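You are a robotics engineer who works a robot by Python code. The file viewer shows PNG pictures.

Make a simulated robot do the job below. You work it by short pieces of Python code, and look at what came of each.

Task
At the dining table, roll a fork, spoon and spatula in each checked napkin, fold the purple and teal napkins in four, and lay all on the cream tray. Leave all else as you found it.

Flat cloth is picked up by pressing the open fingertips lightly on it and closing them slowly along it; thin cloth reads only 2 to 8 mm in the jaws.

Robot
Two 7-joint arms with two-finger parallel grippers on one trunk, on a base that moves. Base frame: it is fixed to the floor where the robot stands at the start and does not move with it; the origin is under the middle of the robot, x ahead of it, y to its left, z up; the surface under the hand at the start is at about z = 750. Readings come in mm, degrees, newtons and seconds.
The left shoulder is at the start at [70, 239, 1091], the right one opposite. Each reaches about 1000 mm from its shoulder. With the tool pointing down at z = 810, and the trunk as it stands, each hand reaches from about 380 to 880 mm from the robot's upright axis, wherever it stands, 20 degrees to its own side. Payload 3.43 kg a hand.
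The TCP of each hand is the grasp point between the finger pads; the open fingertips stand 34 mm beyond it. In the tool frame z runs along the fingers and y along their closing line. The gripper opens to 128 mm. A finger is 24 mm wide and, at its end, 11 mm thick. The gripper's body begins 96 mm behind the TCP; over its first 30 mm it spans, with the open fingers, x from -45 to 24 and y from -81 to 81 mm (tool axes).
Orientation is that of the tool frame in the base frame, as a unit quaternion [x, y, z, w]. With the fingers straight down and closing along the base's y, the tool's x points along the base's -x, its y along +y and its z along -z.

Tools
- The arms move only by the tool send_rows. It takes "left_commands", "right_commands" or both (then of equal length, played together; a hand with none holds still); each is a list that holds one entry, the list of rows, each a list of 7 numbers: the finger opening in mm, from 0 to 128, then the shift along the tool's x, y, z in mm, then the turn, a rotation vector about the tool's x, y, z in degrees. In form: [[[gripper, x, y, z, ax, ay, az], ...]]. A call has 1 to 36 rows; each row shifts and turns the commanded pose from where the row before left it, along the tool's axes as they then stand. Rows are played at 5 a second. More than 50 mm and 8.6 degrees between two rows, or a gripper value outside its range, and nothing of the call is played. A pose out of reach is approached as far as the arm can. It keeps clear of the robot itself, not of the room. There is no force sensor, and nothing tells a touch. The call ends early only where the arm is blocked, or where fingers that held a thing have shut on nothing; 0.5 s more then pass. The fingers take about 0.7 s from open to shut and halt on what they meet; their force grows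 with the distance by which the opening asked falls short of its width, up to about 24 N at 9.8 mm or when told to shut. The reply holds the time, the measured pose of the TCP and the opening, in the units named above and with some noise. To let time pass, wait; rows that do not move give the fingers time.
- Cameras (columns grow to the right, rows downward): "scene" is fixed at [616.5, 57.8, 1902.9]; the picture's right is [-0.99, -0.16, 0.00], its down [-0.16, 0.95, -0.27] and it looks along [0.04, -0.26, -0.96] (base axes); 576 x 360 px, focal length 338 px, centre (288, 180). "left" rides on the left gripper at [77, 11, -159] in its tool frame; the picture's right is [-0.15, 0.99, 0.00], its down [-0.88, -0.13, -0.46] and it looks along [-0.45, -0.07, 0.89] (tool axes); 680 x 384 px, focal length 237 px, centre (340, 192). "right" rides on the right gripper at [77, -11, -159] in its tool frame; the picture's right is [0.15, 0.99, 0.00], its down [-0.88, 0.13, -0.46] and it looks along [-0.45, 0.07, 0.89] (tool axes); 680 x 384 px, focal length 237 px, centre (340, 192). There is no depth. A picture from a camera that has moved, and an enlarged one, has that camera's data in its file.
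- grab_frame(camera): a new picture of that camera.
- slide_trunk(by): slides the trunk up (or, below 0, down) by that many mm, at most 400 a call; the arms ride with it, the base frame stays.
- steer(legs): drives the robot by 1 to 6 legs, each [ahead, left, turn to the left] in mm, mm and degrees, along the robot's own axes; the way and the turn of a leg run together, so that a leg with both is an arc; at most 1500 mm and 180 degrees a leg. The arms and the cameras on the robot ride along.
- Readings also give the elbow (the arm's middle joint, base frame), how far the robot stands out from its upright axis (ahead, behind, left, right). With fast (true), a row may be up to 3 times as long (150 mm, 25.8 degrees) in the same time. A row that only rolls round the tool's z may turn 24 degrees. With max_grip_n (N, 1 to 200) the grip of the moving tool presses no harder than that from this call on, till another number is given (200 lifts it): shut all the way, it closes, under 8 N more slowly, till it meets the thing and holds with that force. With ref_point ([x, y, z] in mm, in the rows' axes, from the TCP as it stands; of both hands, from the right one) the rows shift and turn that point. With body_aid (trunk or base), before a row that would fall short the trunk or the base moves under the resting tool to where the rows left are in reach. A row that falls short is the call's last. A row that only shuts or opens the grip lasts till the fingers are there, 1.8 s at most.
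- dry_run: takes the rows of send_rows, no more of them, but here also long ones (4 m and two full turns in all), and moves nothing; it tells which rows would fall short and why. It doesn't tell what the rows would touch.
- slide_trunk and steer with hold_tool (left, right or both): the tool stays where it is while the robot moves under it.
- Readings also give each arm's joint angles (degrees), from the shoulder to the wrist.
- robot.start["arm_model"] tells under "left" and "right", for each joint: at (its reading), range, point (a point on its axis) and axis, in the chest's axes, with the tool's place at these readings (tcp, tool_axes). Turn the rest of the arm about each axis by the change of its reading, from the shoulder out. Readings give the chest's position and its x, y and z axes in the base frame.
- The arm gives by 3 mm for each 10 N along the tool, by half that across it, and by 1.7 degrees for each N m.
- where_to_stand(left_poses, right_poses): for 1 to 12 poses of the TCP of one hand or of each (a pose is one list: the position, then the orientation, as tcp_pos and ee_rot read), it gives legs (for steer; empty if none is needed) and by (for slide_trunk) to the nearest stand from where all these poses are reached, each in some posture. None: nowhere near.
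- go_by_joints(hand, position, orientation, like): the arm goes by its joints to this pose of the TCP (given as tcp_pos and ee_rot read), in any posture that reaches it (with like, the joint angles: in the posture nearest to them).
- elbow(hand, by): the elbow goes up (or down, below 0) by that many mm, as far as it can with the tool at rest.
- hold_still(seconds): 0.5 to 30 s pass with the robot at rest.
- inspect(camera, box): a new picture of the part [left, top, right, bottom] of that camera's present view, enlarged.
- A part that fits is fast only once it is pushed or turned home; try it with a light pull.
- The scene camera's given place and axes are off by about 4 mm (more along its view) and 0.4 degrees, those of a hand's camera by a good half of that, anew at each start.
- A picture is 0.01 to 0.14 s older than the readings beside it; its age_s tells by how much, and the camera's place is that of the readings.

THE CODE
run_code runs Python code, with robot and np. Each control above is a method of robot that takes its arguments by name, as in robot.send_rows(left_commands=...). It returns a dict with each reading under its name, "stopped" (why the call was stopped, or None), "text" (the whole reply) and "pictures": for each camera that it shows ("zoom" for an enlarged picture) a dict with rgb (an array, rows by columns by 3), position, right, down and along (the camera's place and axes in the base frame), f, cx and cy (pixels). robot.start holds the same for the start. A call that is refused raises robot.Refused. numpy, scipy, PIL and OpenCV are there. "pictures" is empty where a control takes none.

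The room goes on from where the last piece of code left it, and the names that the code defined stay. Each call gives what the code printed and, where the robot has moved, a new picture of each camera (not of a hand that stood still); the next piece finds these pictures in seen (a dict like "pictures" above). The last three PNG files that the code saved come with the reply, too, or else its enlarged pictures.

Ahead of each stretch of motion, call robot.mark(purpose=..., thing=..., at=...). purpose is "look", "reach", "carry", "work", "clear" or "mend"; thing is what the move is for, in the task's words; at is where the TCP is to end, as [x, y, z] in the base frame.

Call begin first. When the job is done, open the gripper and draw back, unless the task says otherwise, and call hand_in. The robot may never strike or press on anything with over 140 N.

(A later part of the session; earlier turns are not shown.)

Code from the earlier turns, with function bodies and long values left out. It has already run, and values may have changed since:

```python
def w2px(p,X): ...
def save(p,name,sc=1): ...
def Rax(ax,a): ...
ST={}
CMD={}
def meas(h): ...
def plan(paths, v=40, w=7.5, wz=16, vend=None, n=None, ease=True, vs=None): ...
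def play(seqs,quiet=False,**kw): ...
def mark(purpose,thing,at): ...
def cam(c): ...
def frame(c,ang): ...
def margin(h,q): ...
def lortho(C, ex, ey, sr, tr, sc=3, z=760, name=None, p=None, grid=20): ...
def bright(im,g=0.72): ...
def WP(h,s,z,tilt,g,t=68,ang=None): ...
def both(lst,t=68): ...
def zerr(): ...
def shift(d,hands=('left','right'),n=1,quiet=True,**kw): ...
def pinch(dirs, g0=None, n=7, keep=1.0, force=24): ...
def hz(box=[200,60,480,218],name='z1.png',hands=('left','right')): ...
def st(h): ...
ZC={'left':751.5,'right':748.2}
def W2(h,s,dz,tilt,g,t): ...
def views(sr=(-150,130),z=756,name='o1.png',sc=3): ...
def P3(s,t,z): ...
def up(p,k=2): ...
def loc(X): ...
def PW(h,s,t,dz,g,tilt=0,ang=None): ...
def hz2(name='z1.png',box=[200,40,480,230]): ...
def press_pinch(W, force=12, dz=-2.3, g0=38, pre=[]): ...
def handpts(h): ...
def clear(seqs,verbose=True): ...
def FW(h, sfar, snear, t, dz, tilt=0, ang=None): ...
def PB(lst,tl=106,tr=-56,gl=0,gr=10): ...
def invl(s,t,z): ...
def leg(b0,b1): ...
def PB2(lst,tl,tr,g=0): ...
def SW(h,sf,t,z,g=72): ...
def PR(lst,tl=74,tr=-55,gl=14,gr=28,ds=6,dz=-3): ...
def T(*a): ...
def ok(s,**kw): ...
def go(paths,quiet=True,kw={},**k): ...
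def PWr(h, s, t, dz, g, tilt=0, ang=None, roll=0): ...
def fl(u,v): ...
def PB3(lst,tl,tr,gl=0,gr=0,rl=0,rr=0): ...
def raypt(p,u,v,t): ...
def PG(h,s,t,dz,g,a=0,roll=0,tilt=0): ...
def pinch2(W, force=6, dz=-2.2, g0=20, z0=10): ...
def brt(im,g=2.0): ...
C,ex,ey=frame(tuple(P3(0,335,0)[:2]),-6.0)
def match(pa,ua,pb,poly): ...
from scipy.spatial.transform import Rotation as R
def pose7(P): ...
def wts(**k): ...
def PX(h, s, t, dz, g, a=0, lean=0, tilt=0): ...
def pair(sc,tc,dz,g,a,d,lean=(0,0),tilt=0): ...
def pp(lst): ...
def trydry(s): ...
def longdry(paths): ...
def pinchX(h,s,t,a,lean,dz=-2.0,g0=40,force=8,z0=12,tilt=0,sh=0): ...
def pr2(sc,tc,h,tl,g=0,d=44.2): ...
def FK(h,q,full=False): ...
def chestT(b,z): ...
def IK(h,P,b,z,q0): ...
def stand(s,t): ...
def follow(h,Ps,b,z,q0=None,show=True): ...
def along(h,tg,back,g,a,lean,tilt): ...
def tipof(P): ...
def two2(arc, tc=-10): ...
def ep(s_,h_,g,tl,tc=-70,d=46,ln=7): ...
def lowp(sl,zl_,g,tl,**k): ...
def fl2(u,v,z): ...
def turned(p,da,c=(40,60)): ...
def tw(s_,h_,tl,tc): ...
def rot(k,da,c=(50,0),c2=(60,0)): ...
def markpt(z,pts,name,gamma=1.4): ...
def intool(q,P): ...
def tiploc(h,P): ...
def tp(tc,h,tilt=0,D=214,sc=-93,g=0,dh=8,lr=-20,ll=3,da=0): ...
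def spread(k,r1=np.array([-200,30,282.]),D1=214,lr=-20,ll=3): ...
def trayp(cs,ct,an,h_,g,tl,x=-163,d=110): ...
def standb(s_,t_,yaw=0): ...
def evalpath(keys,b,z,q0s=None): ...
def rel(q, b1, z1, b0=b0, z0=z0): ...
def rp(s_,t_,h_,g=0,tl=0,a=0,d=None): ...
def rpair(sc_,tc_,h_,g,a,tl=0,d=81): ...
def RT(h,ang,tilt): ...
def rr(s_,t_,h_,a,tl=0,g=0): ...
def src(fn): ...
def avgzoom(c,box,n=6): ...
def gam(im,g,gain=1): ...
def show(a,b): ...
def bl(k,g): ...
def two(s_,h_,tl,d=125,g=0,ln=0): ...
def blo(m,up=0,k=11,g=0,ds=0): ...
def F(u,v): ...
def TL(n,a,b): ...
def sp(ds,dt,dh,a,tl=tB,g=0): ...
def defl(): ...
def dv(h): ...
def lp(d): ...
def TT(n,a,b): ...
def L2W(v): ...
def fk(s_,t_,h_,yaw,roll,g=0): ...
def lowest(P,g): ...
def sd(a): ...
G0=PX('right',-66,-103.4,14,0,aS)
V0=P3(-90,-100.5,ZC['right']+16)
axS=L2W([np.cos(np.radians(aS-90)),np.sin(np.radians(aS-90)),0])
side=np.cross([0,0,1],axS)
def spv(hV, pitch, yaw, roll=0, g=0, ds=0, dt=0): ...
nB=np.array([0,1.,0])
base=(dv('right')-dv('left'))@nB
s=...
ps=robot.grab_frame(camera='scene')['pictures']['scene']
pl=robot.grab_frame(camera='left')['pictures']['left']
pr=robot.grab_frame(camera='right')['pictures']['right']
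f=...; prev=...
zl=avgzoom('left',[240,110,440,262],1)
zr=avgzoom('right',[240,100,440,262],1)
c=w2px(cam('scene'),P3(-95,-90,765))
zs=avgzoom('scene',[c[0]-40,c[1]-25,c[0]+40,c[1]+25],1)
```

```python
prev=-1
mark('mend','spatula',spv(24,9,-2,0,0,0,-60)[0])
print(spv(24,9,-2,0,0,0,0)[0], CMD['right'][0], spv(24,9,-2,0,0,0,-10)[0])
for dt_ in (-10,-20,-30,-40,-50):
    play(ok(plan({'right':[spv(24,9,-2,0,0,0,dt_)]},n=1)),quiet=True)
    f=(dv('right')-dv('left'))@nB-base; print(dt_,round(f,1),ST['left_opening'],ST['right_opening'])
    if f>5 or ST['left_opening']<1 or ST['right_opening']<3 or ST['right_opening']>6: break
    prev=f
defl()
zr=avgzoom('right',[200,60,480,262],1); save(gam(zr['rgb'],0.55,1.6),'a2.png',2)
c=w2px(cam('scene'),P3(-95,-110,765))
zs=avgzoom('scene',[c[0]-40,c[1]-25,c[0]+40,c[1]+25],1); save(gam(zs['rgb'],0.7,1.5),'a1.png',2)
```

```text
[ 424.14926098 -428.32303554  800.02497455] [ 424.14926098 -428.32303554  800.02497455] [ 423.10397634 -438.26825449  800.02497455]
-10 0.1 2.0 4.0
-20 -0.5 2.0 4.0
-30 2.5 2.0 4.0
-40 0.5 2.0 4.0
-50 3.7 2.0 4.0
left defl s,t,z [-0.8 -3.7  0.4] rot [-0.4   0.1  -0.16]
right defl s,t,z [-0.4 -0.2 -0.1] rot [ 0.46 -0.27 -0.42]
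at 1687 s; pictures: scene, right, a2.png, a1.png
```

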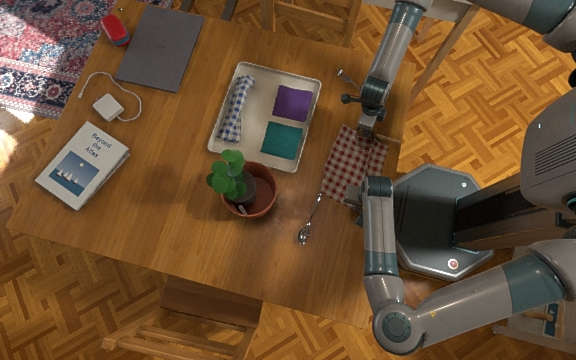

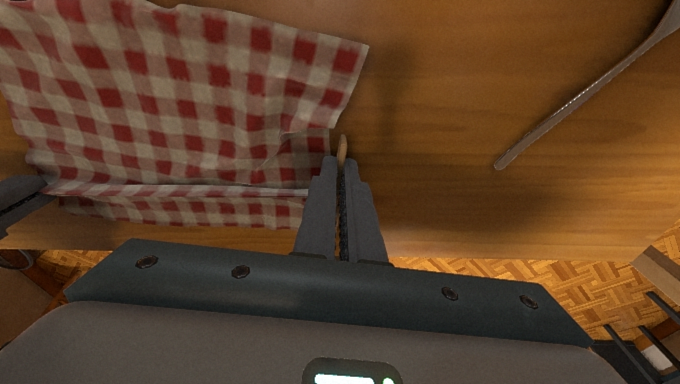

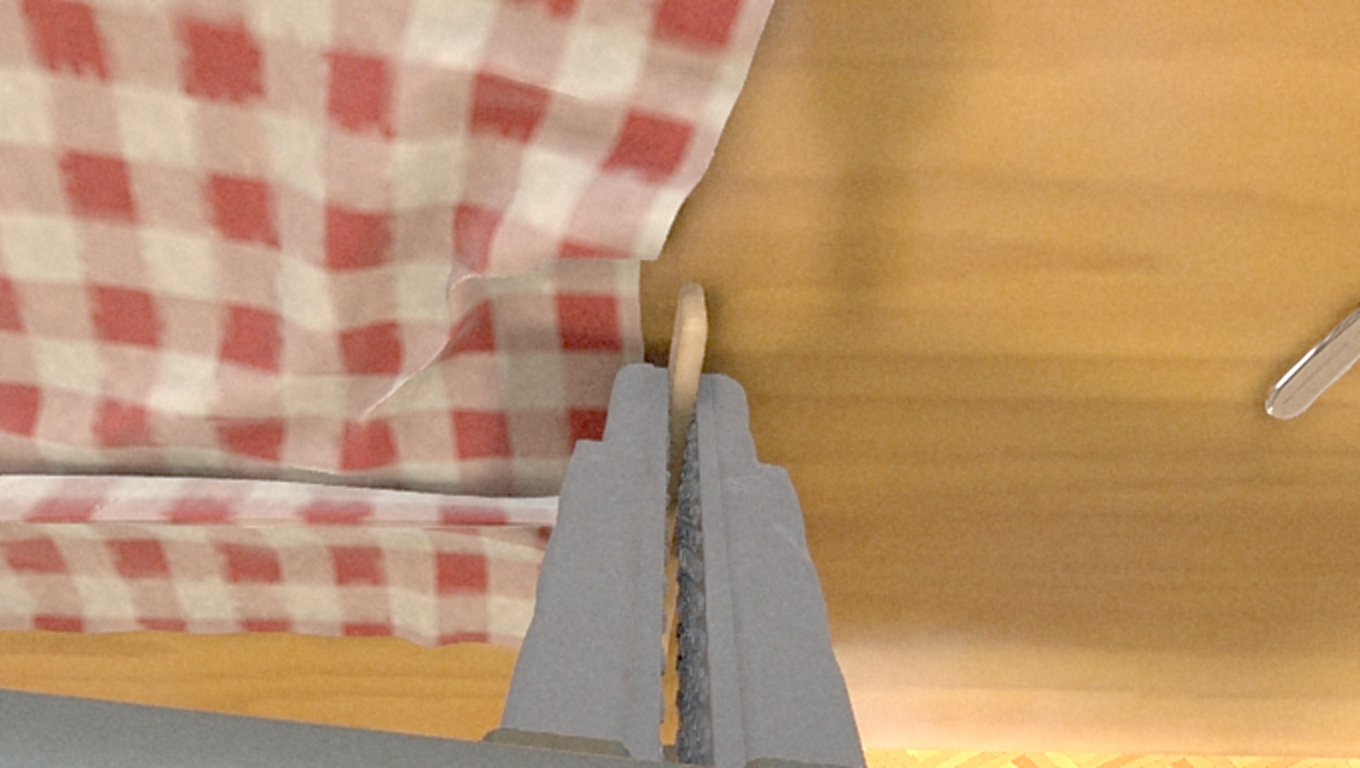

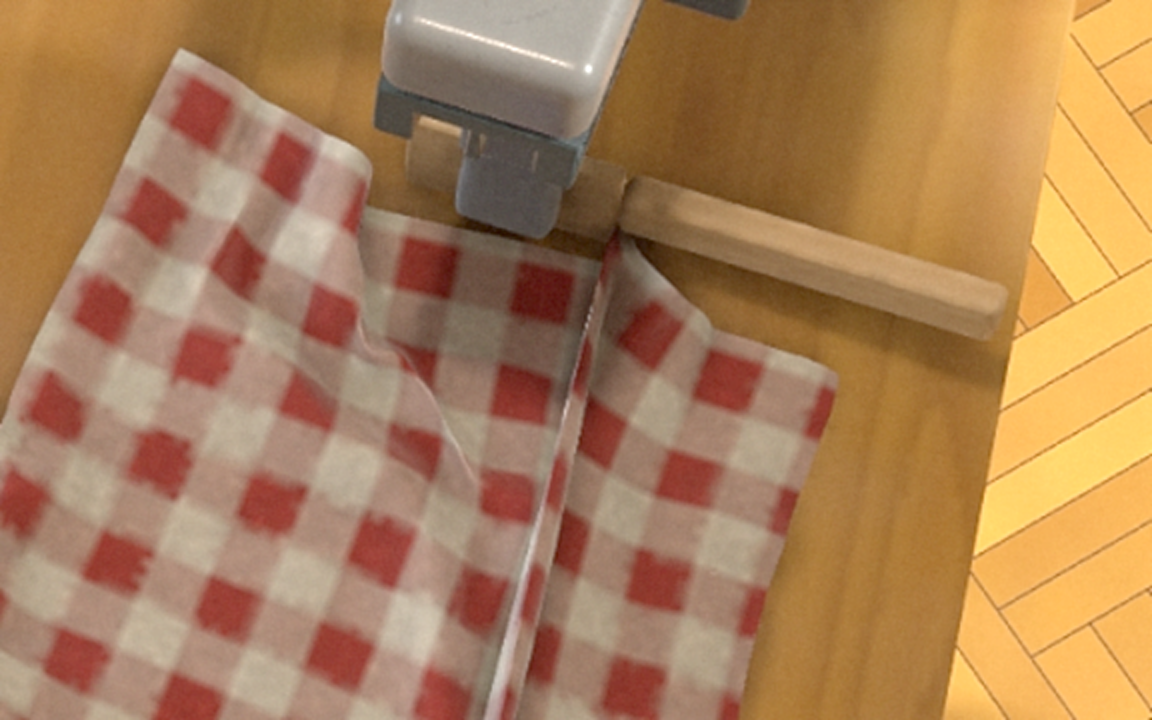

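```python
prev=3.7
for dt_ in (-56,-62,-68,-74):
    play(ok(plan({'right':[spv(24,9,-2,0,0,0,dt_)]},n=1)),quiet=True)
    f=(dv('right')-dv('left'))@nB-base; print(dt_,round(f,1),ST['left_opening'],ST['right_opening'])
    if f>11 or f<1.2 or ST['left_opening']<1 or ST['right_opening']<3 or ST['right_opening']>6: break
    prev=f
defl()
zr=avgzoom('right',[200,60,480,262],1); save(gam(zr['rgb'],0.55,1.6),'a2.png',2)
zs=avgzoom('scene',[c[0]-40,c[1]-25,c[0]+40,c[1]+25],1); save(gam(zs['rgb'],0.7,1.5),'a1.png',2)
```

```text
-56 -0.5 2.0 4.0
left defl s,t,z [-0.8 -1.1  0. ] rot [ 0.09  0.24 -0.  ]
right defl s,t,z [-0.1 -1.9 -0.5] rot [-0.06 -0.1  -0.02]
at 1689 s; pictures: scene, right, a2.png, a1.png
```

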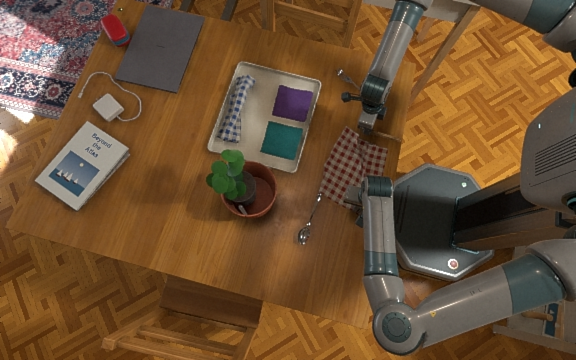

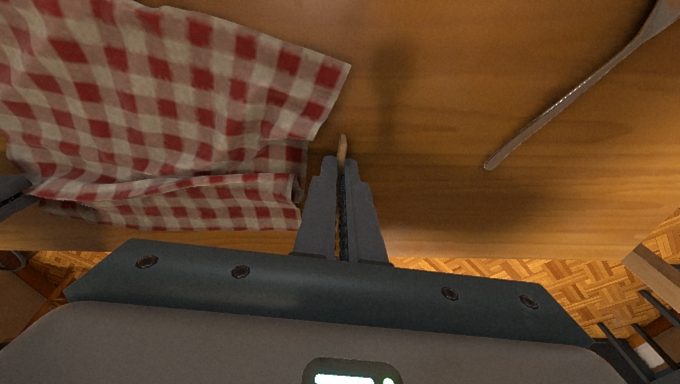

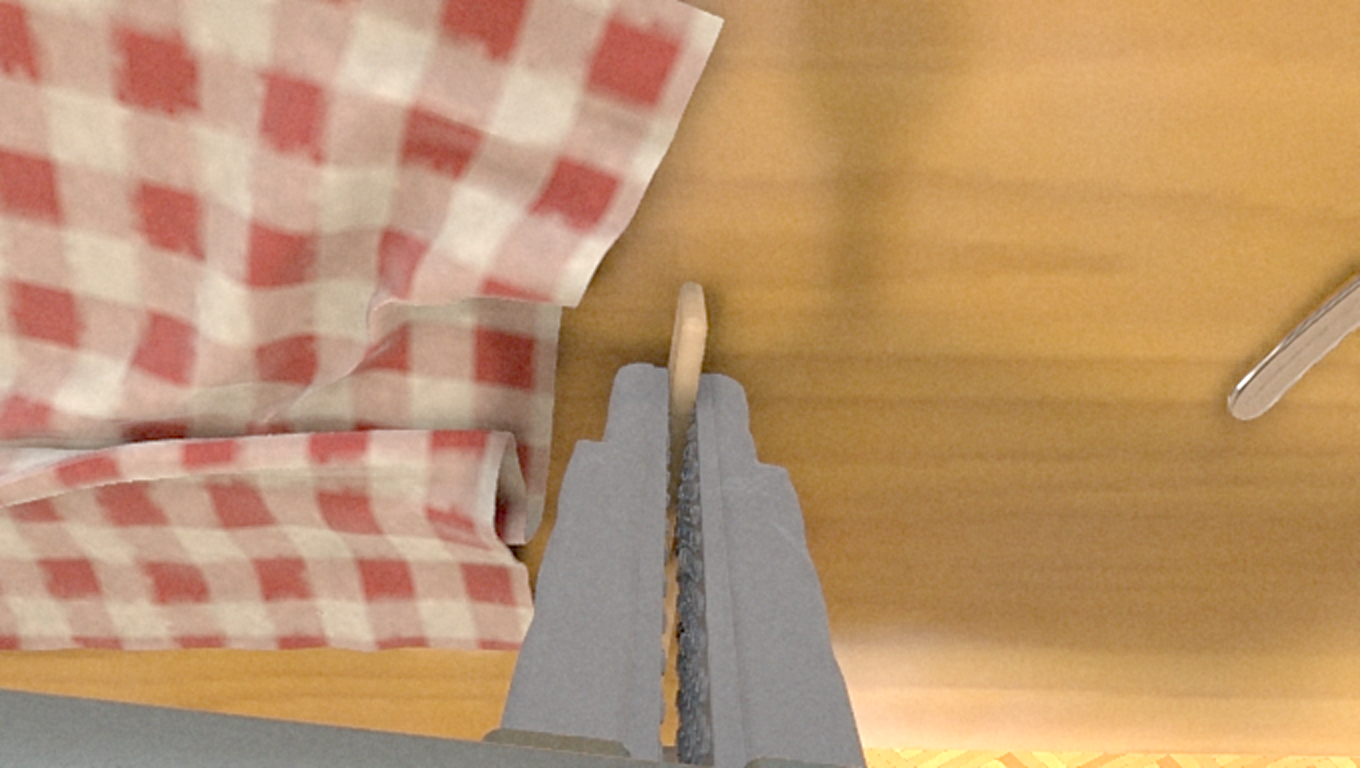

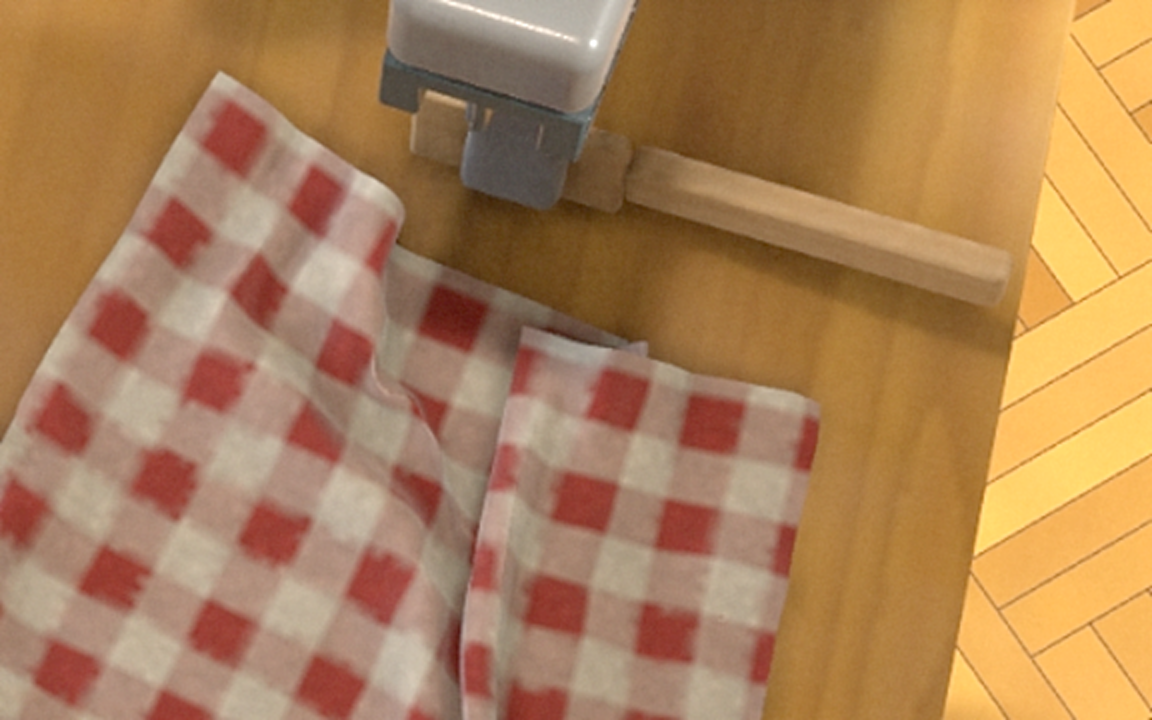

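```python
import re
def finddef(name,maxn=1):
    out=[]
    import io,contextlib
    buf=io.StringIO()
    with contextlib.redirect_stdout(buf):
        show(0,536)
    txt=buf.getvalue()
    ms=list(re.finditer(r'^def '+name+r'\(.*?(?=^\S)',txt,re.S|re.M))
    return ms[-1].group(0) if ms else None
for n in ['PX','PG','pair','pp','spv','plan','play','go','ok','press_pinch','lortho','views','hz2','clear','lowest','tipof','sd','dv','zerr','standb','T','TT','avgzoom','loc','P3']:
    print(finddef(n))
```

```text
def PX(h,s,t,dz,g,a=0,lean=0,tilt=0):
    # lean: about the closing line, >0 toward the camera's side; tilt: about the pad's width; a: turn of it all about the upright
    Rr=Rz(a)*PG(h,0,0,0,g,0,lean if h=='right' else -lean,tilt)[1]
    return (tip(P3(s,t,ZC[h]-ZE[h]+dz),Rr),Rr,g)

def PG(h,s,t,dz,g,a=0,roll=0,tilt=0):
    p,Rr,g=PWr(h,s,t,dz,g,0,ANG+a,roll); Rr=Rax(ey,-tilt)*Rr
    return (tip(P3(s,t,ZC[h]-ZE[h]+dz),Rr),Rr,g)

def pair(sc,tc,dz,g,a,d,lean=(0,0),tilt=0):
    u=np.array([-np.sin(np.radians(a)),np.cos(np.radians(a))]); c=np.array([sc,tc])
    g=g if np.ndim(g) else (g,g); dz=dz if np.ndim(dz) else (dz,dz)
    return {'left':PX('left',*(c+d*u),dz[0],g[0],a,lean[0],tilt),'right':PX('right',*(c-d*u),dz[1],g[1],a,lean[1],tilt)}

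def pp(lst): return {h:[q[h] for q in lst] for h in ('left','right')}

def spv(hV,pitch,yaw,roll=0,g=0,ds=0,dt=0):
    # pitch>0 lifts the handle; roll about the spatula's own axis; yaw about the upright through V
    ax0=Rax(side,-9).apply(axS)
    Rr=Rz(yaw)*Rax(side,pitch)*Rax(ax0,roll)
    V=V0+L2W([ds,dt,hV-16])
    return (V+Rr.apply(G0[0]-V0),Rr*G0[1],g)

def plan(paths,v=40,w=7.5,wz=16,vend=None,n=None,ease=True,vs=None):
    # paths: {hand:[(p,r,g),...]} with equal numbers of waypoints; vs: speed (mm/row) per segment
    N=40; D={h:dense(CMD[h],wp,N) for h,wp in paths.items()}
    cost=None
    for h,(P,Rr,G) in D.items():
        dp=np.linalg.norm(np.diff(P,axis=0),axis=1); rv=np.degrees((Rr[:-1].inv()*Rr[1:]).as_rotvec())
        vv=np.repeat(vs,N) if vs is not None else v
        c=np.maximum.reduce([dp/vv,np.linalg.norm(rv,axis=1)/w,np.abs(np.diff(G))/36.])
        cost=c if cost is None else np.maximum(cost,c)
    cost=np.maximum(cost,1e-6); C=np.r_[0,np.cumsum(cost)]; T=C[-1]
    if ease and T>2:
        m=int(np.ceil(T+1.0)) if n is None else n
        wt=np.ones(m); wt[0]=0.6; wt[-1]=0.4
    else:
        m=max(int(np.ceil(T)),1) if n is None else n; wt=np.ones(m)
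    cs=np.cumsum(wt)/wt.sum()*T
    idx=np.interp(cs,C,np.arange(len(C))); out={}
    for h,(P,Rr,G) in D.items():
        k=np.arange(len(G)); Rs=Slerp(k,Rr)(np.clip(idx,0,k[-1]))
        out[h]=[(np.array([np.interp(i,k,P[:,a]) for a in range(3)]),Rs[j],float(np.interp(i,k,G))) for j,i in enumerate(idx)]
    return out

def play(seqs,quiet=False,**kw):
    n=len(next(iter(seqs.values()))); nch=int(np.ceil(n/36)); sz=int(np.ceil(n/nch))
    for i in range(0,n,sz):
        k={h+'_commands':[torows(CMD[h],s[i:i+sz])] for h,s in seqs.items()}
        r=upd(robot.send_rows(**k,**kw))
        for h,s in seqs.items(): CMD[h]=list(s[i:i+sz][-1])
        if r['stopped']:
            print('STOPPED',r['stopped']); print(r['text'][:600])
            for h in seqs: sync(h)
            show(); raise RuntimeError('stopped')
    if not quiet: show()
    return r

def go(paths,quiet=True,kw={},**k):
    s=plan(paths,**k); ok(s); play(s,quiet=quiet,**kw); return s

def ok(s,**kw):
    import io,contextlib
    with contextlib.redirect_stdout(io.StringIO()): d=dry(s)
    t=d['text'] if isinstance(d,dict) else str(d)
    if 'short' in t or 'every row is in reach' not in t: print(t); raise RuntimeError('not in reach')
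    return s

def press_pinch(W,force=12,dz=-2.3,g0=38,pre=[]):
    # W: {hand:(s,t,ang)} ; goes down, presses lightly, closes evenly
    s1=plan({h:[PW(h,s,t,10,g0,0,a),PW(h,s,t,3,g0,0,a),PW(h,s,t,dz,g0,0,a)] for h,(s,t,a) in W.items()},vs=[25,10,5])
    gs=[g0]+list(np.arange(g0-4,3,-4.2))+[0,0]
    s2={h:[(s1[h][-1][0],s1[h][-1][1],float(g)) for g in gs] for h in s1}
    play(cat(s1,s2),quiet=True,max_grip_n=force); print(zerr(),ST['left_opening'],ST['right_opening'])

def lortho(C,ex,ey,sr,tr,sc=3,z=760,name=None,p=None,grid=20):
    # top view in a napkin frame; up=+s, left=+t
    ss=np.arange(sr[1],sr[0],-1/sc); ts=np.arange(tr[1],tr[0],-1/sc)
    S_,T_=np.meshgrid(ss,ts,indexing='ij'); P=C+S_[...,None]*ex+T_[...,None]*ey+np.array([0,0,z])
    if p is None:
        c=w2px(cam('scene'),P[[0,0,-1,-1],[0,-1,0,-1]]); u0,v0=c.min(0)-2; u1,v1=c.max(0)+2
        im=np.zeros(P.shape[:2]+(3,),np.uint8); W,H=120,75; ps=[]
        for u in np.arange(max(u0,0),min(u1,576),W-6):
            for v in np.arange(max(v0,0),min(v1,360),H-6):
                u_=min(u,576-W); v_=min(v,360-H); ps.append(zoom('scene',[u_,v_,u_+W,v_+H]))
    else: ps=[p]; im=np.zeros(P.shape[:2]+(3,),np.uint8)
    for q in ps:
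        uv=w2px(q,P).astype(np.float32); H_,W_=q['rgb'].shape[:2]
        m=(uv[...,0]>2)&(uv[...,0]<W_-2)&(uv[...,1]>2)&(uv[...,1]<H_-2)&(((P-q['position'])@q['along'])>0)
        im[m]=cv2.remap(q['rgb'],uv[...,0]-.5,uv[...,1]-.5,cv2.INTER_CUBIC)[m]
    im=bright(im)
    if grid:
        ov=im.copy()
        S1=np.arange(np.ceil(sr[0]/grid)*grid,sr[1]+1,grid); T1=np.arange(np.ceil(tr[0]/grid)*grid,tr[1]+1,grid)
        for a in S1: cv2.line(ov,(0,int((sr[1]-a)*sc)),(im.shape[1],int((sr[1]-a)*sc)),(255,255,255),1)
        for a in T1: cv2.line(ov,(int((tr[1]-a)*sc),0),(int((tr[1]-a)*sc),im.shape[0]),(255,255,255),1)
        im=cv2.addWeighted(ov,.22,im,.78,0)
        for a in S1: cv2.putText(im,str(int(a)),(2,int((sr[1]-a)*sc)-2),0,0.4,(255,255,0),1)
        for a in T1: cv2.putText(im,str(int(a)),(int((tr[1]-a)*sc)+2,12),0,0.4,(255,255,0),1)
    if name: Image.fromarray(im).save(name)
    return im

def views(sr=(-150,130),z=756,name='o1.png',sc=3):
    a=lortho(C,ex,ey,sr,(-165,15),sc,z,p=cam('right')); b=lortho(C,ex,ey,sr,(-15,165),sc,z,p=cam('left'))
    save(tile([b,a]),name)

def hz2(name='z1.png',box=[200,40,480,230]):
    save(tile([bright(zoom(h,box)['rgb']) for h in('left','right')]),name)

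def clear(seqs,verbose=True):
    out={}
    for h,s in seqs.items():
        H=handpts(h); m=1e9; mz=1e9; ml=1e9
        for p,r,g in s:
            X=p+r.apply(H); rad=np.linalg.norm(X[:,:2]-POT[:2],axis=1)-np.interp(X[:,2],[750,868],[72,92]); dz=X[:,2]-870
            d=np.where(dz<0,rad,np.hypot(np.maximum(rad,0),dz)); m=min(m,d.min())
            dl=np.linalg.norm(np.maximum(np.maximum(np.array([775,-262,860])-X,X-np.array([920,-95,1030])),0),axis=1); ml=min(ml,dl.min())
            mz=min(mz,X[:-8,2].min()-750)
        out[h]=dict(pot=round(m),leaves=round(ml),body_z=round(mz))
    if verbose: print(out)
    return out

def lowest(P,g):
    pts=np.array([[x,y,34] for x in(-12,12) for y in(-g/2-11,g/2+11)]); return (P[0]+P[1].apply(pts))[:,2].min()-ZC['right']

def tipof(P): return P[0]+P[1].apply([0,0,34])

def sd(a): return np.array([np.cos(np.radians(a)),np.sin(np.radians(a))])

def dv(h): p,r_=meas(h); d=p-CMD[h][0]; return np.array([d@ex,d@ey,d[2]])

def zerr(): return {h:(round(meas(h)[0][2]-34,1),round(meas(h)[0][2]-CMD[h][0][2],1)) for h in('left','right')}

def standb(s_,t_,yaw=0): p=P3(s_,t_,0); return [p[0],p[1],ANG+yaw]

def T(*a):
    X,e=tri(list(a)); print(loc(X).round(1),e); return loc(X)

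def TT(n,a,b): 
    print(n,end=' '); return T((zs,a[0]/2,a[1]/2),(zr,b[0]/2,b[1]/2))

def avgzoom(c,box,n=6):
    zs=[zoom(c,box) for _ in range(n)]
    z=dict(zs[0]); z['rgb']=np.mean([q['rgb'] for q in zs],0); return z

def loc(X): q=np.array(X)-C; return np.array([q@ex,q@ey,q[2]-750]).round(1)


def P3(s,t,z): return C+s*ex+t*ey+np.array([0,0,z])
at 1689 s; pictures: none, as the robot has not moved
```

```python
im=lortho(C,ex,ey,(-230,150),(-420,310),1.8,753,'o1.png')
a=lortho(C,ex,ey,(-210,60),(40,200),3.5,753,p=cam('left')); save(a,'o2.png')
# spatula axis from the scene picture, cut with the plane of the pads
P0,R0=meas('right'); nrm=R0.apply([0,1,0])
def raypl(p,u,v,P0,n):
    d=p['along']+np.array(p['right'])*(u-p['cx'])/p['f']+np.array(p['down'])*(v-p['cy'])/p['f']; o=np.array(p['position'])
    return o+d*((P0-o)@n)/(d@n)
for nme,uv in [('handle end',(1003,278)),('V',(632,174)),('blade tip low',(412,150)),('blade tip top',(425,92))]:
    print(nme,loc(raypl(zs,uv[0]/2,uv[1]/2,P0,nrm)))
print(loc(tipof((P0,R0))),loc(V0))
```

```text
handle end [-185.2 -145.8   46.2]
V [ -95.  -158.2   27.4]
blade tip low [ -43.7 -165.3   -3.8]
blade tip top [ -40.2 -165.7   28.7]
[ -66.8 -162.1   15.9] [ -90.  -100.5   14.2]
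at 1689 s; pictures: o1.png, o2.png
```

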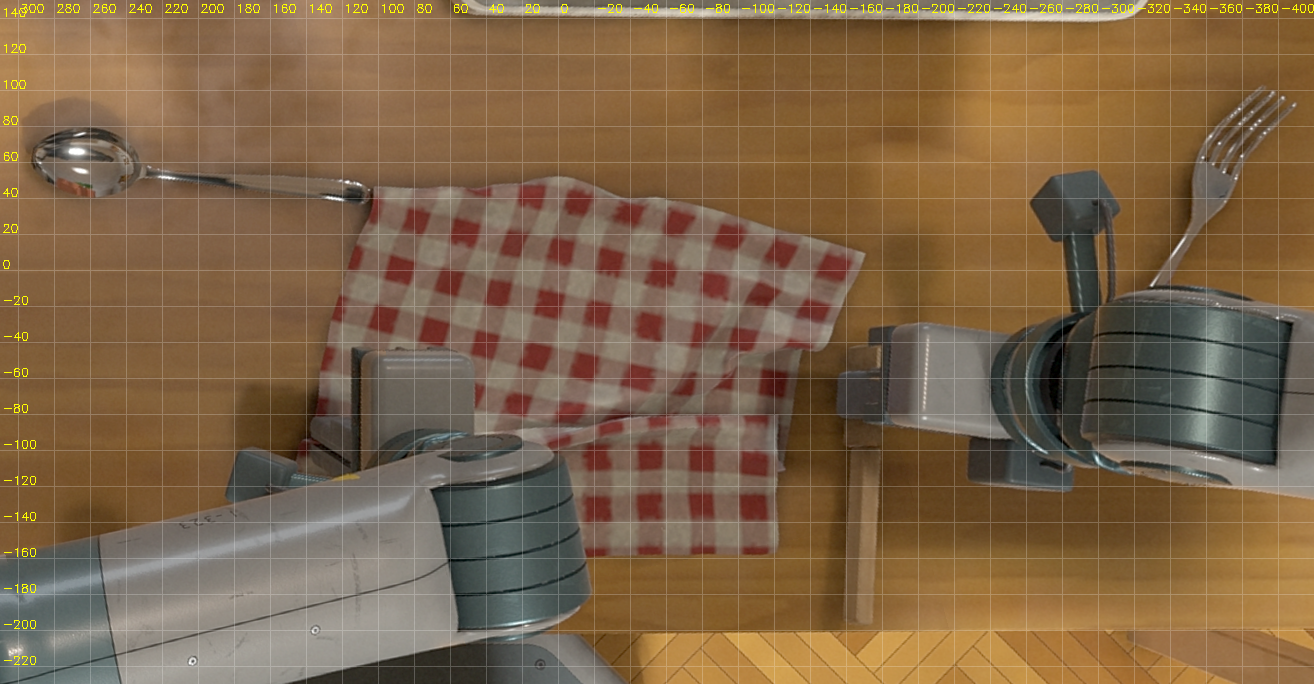

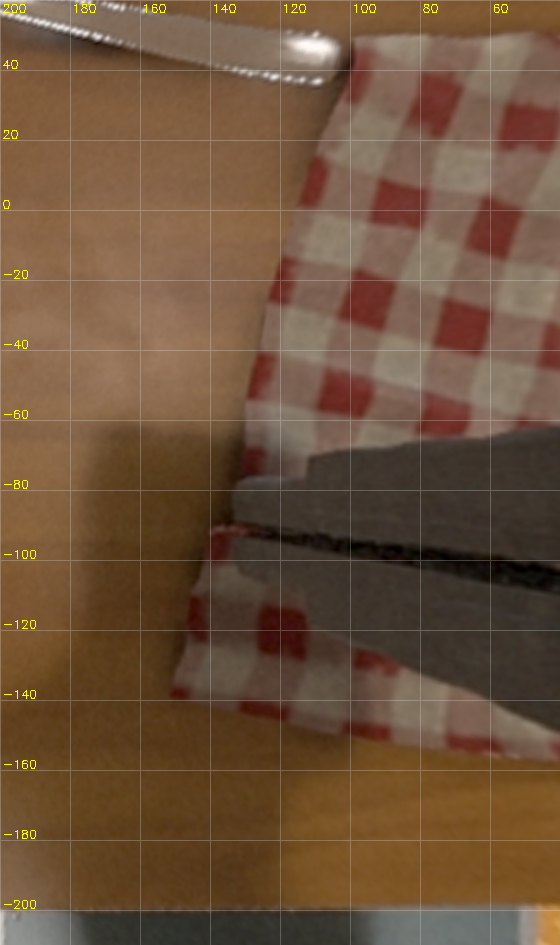

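```python
zr=avgzoom('right',[315,120,375,180],4); save(gam(zr['rgb'],0.6,1.5),'a2.png',2)
c=w2px(cam('scene'),P3(-110,-157,775))
zs=avgzoom('scene',[c[0]-28,c[1]-17,c[0]+28,c[1]+17],4); save(gam(zs['rgb'],0.6,1.5),'a1.png',2)
print(G0, loc(V0), axS, side)
```

```text
(array([ 419.77940393, -426.38080667,  796.2       ]), Rotation.from_matrix(array([[ 0.97886739, -0.20449605,  0.        ],
                            [-0.20449605, -0.97886739,  0.        ],
                            [-0.        ,  0.        , -1.        ]])), 0) [ -90.  -100.5   14.2] [ 0.97886739 -0.20449605  0.        ] [ 0.20449605  0.97886739 -0.        ]
at 1689 s; pictures: a2.png, a1.png
```

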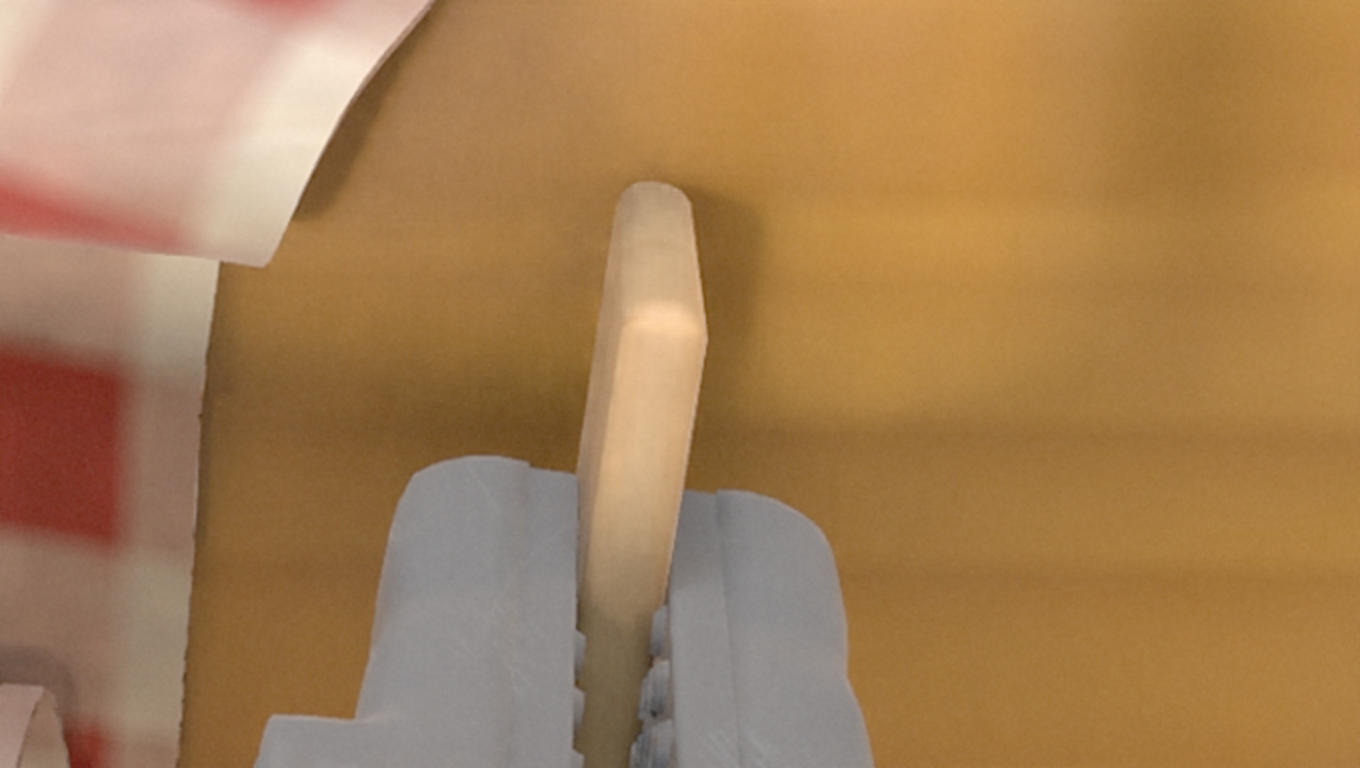

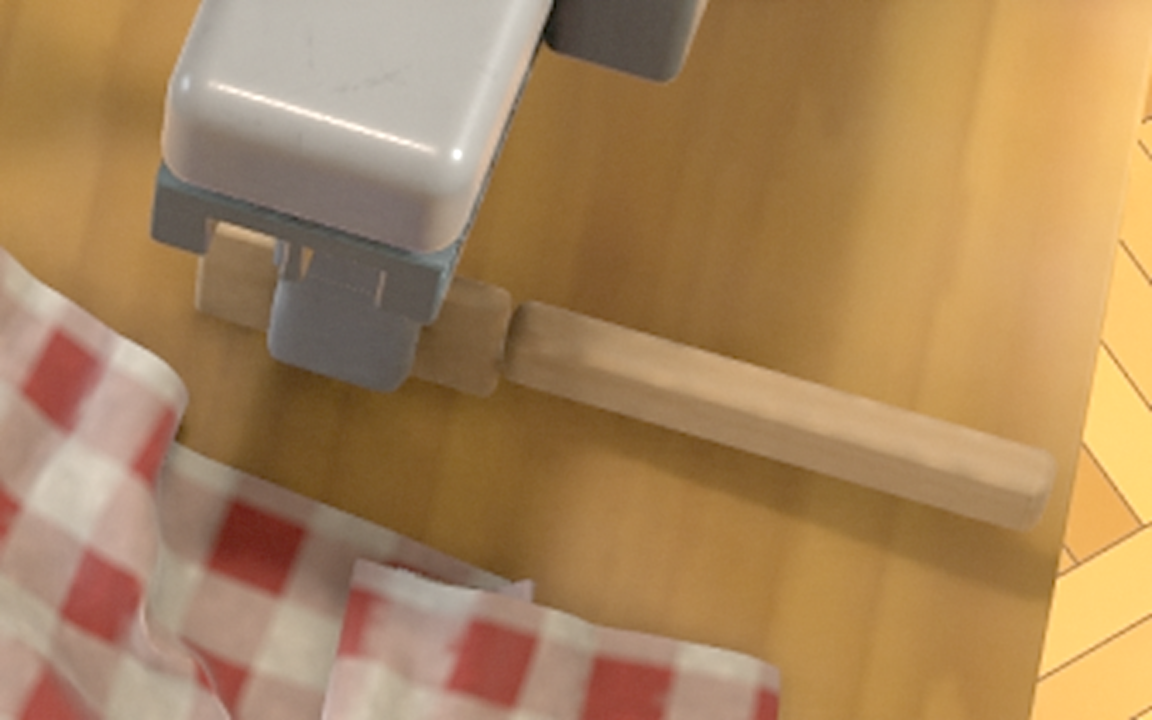

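```python
a=TT('low tip',(198,308),(650,184)); b=TT('top tip',(218,226),(660,315))
print(np.linalg.norm(a-b))
for nme,uv in [('handle end',(1043,492)),('handle start',(517,342)),('blade root low',(490,392)),('blade root top',(508,292)),('blade tip low',(198,310)),('blade tip top',(218,226))]:
    print(nme,loc(raypl(zs,uv[0]/2,uv[1]/2,P0,nrm)))
```

```text
low tip [ -42.8 -164.1   -3.5] [1.1 1.1]
top tip [ -39.4 -165.5   26.1] [1.7 1.7]
29.82750408599419
handle end [-185.6 -145.8   45.5]
handle start [ -95.8 -158.1   27.7]
blade root low [ -96.4 -158.     6.1]
blade root top [ -90.  -158.9   43.9]
blade tip low [ -44.  -165.2   -5. ]
blade tip top [ -40.6 -165.7   28.2]
at 1689 s; pictures: none, as the robot has not moved
```

```python
import io,contextlib
buf=io.StringIO()
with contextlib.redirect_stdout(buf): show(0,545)
TXT=buf.getvalue(); BL={int(m.group(1)):m.group(2) for m in re.finditer(r'#### code (\d+)\n(.*?)(?=#### code |\Z)',TXT,re.S)}
for k,v in BL.items():
    if k<530:
        for ln in v.split('\n'):
            if ('pinch2(' in ln or 'press_pinch(' in ln) and not ln.startswith('def'): print(k,ln[:170])
print(BL[441]); print(BL[442])
print([k for k,v in BL.items() if 'def rp(' in v])
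```

```text
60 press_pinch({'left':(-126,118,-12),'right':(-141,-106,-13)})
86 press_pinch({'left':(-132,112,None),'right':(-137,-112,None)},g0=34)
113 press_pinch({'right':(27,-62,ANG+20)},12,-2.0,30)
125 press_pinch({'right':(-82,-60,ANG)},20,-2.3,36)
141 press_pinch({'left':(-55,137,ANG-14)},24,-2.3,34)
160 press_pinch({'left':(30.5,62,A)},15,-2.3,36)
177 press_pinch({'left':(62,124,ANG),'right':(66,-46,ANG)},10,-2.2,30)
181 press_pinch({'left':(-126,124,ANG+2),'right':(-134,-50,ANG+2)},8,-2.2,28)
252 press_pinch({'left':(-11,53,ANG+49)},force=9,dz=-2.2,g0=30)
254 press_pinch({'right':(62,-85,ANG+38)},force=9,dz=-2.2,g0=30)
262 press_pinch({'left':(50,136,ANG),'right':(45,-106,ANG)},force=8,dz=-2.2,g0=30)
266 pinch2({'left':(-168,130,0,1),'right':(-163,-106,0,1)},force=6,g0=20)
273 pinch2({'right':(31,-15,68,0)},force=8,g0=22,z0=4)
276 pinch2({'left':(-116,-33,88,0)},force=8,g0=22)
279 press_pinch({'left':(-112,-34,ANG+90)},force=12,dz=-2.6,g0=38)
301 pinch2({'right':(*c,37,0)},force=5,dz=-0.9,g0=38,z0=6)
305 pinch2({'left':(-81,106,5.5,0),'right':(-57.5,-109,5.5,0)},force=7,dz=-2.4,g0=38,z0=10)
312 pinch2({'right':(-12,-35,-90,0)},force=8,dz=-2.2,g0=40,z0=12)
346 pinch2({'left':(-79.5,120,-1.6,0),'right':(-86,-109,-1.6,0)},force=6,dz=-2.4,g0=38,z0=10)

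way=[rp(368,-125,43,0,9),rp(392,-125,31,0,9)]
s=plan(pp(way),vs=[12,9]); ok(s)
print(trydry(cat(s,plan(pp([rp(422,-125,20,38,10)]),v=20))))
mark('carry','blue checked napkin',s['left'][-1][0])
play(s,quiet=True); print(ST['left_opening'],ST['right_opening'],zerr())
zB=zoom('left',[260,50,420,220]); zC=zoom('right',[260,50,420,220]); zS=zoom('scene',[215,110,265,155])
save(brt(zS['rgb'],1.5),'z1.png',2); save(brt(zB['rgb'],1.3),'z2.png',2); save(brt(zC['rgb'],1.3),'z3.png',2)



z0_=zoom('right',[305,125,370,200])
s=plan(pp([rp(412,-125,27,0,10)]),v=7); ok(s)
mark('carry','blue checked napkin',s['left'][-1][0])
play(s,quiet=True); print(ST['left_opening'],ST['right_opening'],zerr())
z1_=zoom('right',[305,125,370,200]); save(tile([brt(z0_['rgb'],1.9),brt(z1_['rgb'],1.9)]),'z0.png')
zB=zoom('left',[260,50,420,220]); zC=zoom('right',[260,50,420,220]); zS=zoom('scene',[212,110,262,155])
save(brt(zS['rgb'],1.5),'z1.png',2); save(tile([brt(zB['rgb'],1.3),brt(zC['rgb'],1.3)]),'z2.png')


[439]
at 1689 s; pictures: none, as the robot has not moved
```

```python
Pn,Rn=CMD['right'][0].copy(),CMD['right'][1]
Vn=P3(-94.5,-156.5,ZC['right']+26.5); n_n=Rn.apply([0,1,0])
hd=L2W([-185.6+95.8,-145.8+158.1,45.5-27.7]); hd-=n_n*(hd@n_n); hd/=np.linalg.norm(hd)
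print(loc(Pn+n_n*100)-loc(Pn), np.degrees(np.arcsin(hd[2])))
def fr(a,n): n=n-a*(a@n); n/=np.linalg.norm(n); return np.c_[a,n,np.cross(a,n)]
def spq(s_,t_,hV,yaw,pitch,roll,g=0):
    # yaw: bearing of the handle from +t toward -s ; pitch>0 handle up ; roll>0 leans the blade's top toward +s
    a=L2W([-np.sin(np.radians(yaw))*np.cos(np.radians(pitch)),np.cos(np.radians(yaw))*np.cos(np.radians(pitch)),np.sin(np.radians(pitch))])
    n0=L2W([np.cos(np.radians(yaw)),np.sin(np.radians(yaw)),0])*np.sign(n_n@ey)
    n=Rax(a,roll).apply(n0)
    Q=R.from_matrix(fr(a,n)@fr(hd,n_n).T)
    return (P3(s_,t_,ZC['right']+hV)+Q.apply(Pn-Vn),Q*Rn,g)
q=spq(-94.5,-156.5,26.5,82.2,11.1,0); print(q[0]-Pn,np.degrees((q[1].inv()*Rn).magnitude()))
qf=spq(-140,-325,15.8,0,-4,30); print(loc(tipof(qf)),loc(qf[0]),lowest(qf,4),lowest(qf,14),loc(qf[0]+qf[1].apply([77,-11,-159])))
wayR=[spq(-100,-185,44,72,6,0),spq(-122,-270,52,30,0,12),spq(-138,-320,32,3,-3,27),qf]
wayL=[PX('left',-90,128,7,0,0),PX('left',-90,128,7,18,0),PX('left',-98,132,32,24,0),PX('left',-128,138,36,30,0)]
s=plan({'right':wayR,'left':wayL},vs=[16,26,22,8],w=7); print(len(s['right'])); ok(s); clear(s)
```

```text
[-13.5 -99.    0. ] 11.110616413100228
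[-0.0045576   0.00111945  0.0061766 ] 0.010616413100227382
[-141.2 -354.2   13.6] [-124.2 -350.9   42.9] 7.716327786418788 5.222417660769224 [ -33.8 -412.4  182.1]
19
{'right': {'pot': 296, 'leaves': 323, 'body_z': 81}, 'left': {'pot': 183, 'leaves': 269, 'body_z': 138}}
at 1689 s; pictures: scene
```

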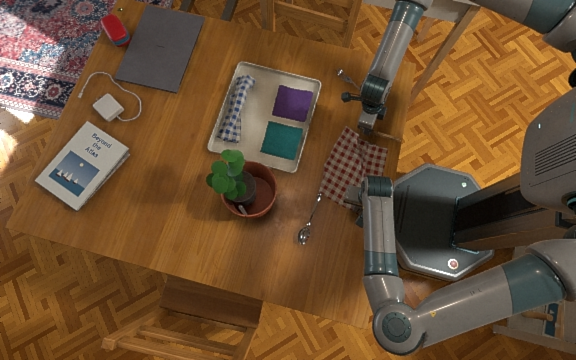

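```python
mark('mend','spatula',qf[0])
play(s,quiet=True,max_grip_n=200); defl(); print(ST['left_opening'],ST['right_opening'])
zr=avgzoom('right',[270,100,410,230],2); save(gam(zr['rgb'],0.6,1.5),'a2.png',2)
c=w2px(cam('scene'),P3(-140,-300,760))
zs=avgzoom('scene',[c[0]-32,c[1]-20,c[0]+32,c[1]+20],2); save(gam(zs['rgb'],0.6,1.5),'a1.png',2)
a=lortho(C,ex,ey,(-210,-60),(50,200),5,753,p=cam('left'),grid=10); save(a,'o2.png')
```

```text
left defl s,t,z [-0.8 -1.6  0. ] rot [ 0.09  0.08 -0.  ]
right defl s,t,z [-0.3 -2.5 -0.9] rot [ 0.39 -0.37  0.11]
30.0 4.0
at 1694 s; pictures: scene, right, left, a2.png, a1.png, o2.png
```

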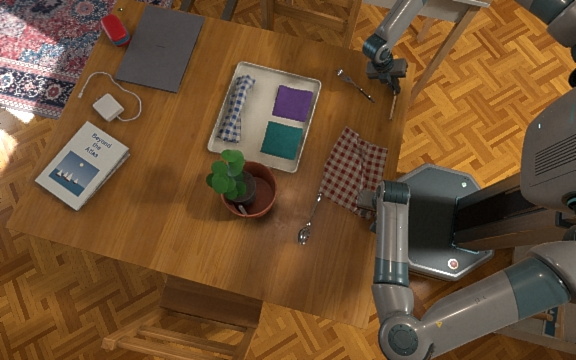

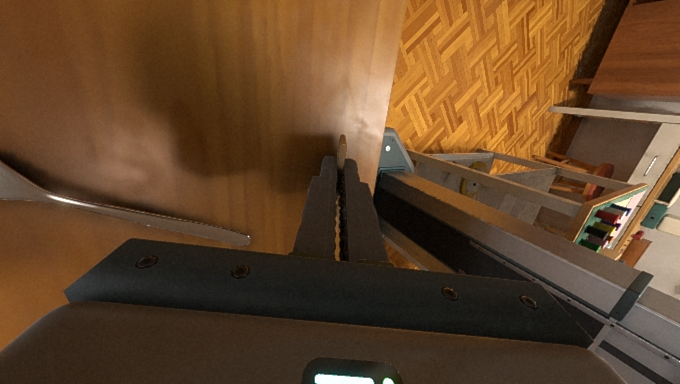

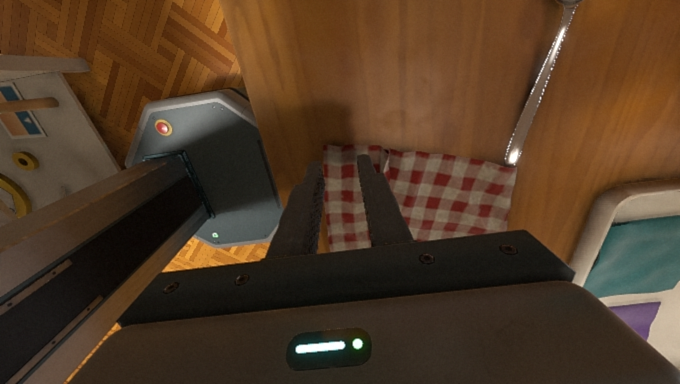

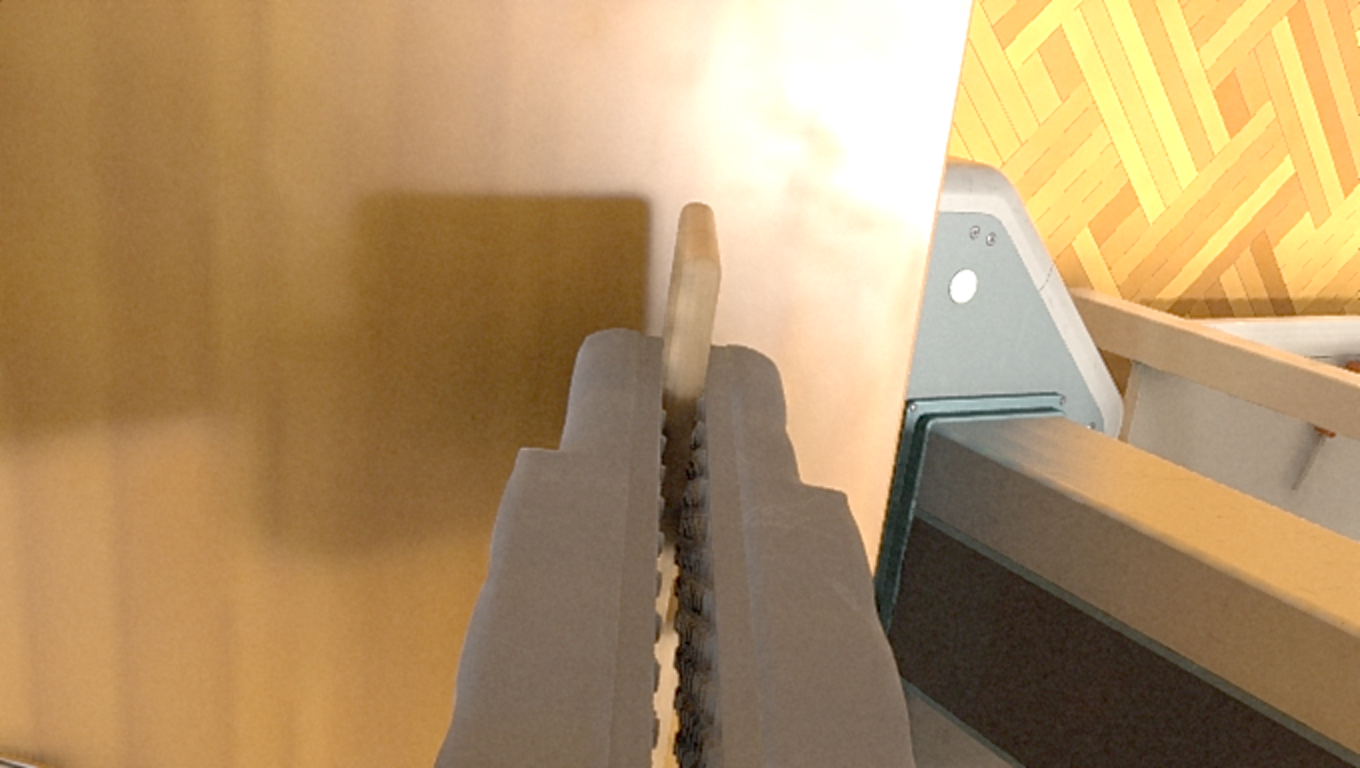

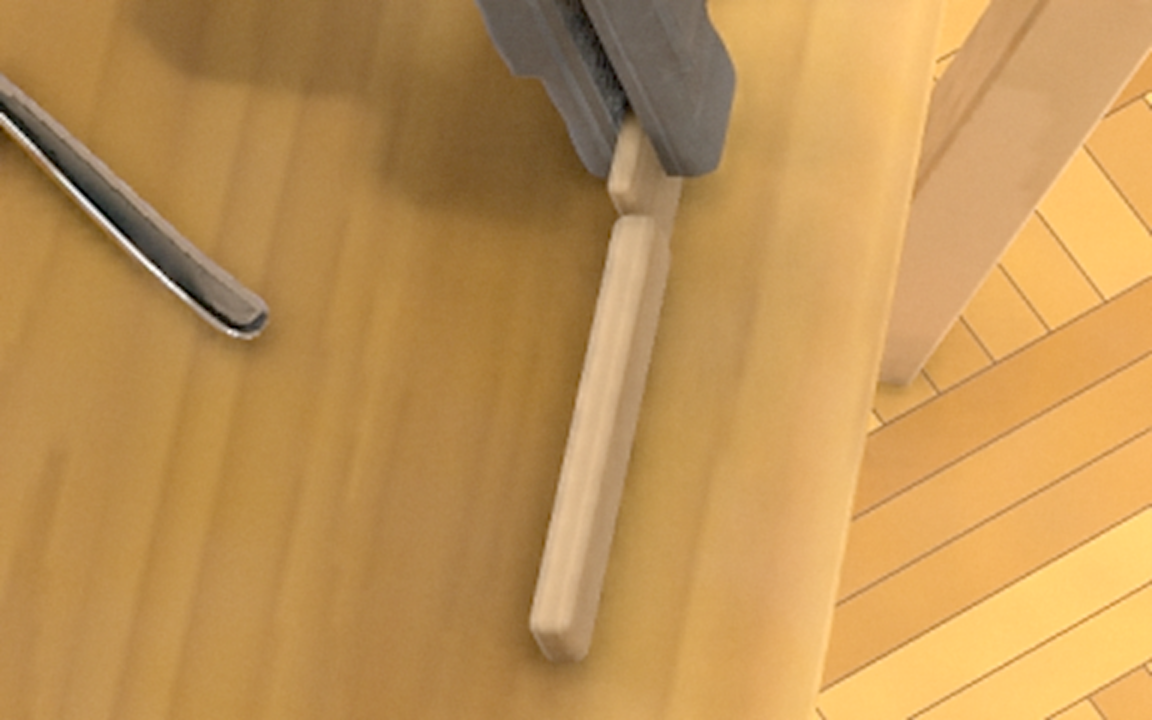

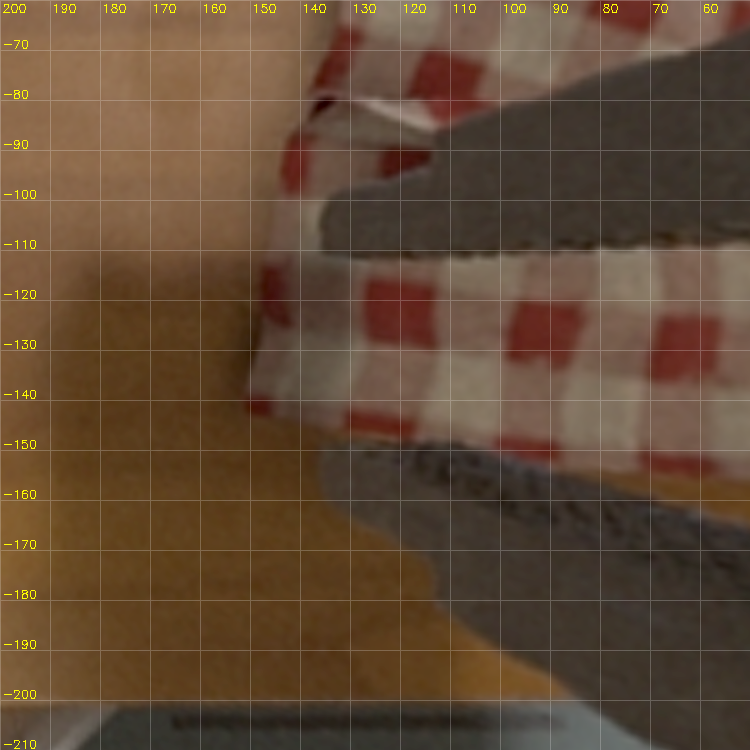

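```python
p0,r0,_=CMD['right']
s1={'right':[(p0,r0,12),(p0+L2W([3,0,0]),r0,18),(p0+L2W([7,0,2]),r0,22),(p0+L2W([12,0,6]),r0,24)]}
mark('clear','spatula',p0+L2W([22,0,30]))
play(ok(s1),quiet=True)
s=plan({'right':[(p0+L2W([24,6,32]),r0,26),PX('right',-130,-230,55,30,0,0,-10),PX('right',-145,-114,36,30,0)]},vs=[14,30,26]); ok(s)
mark('reach','red checked napkin',PX('right',-145,-111,0,30,0)[0])
play(s,quiet=True)
b=lortho(C,ex,ey,(-210,-60),(-190,-40),5,751,p=cam('right'),grid=10); save(b,'o2.png')
im=lortho(C,ex,ey,(-230,150),(-420,310),1.8,753,'o1.png')
```

```text
at 1699 s; pictures: scene, right, o2.png, o1.png
```

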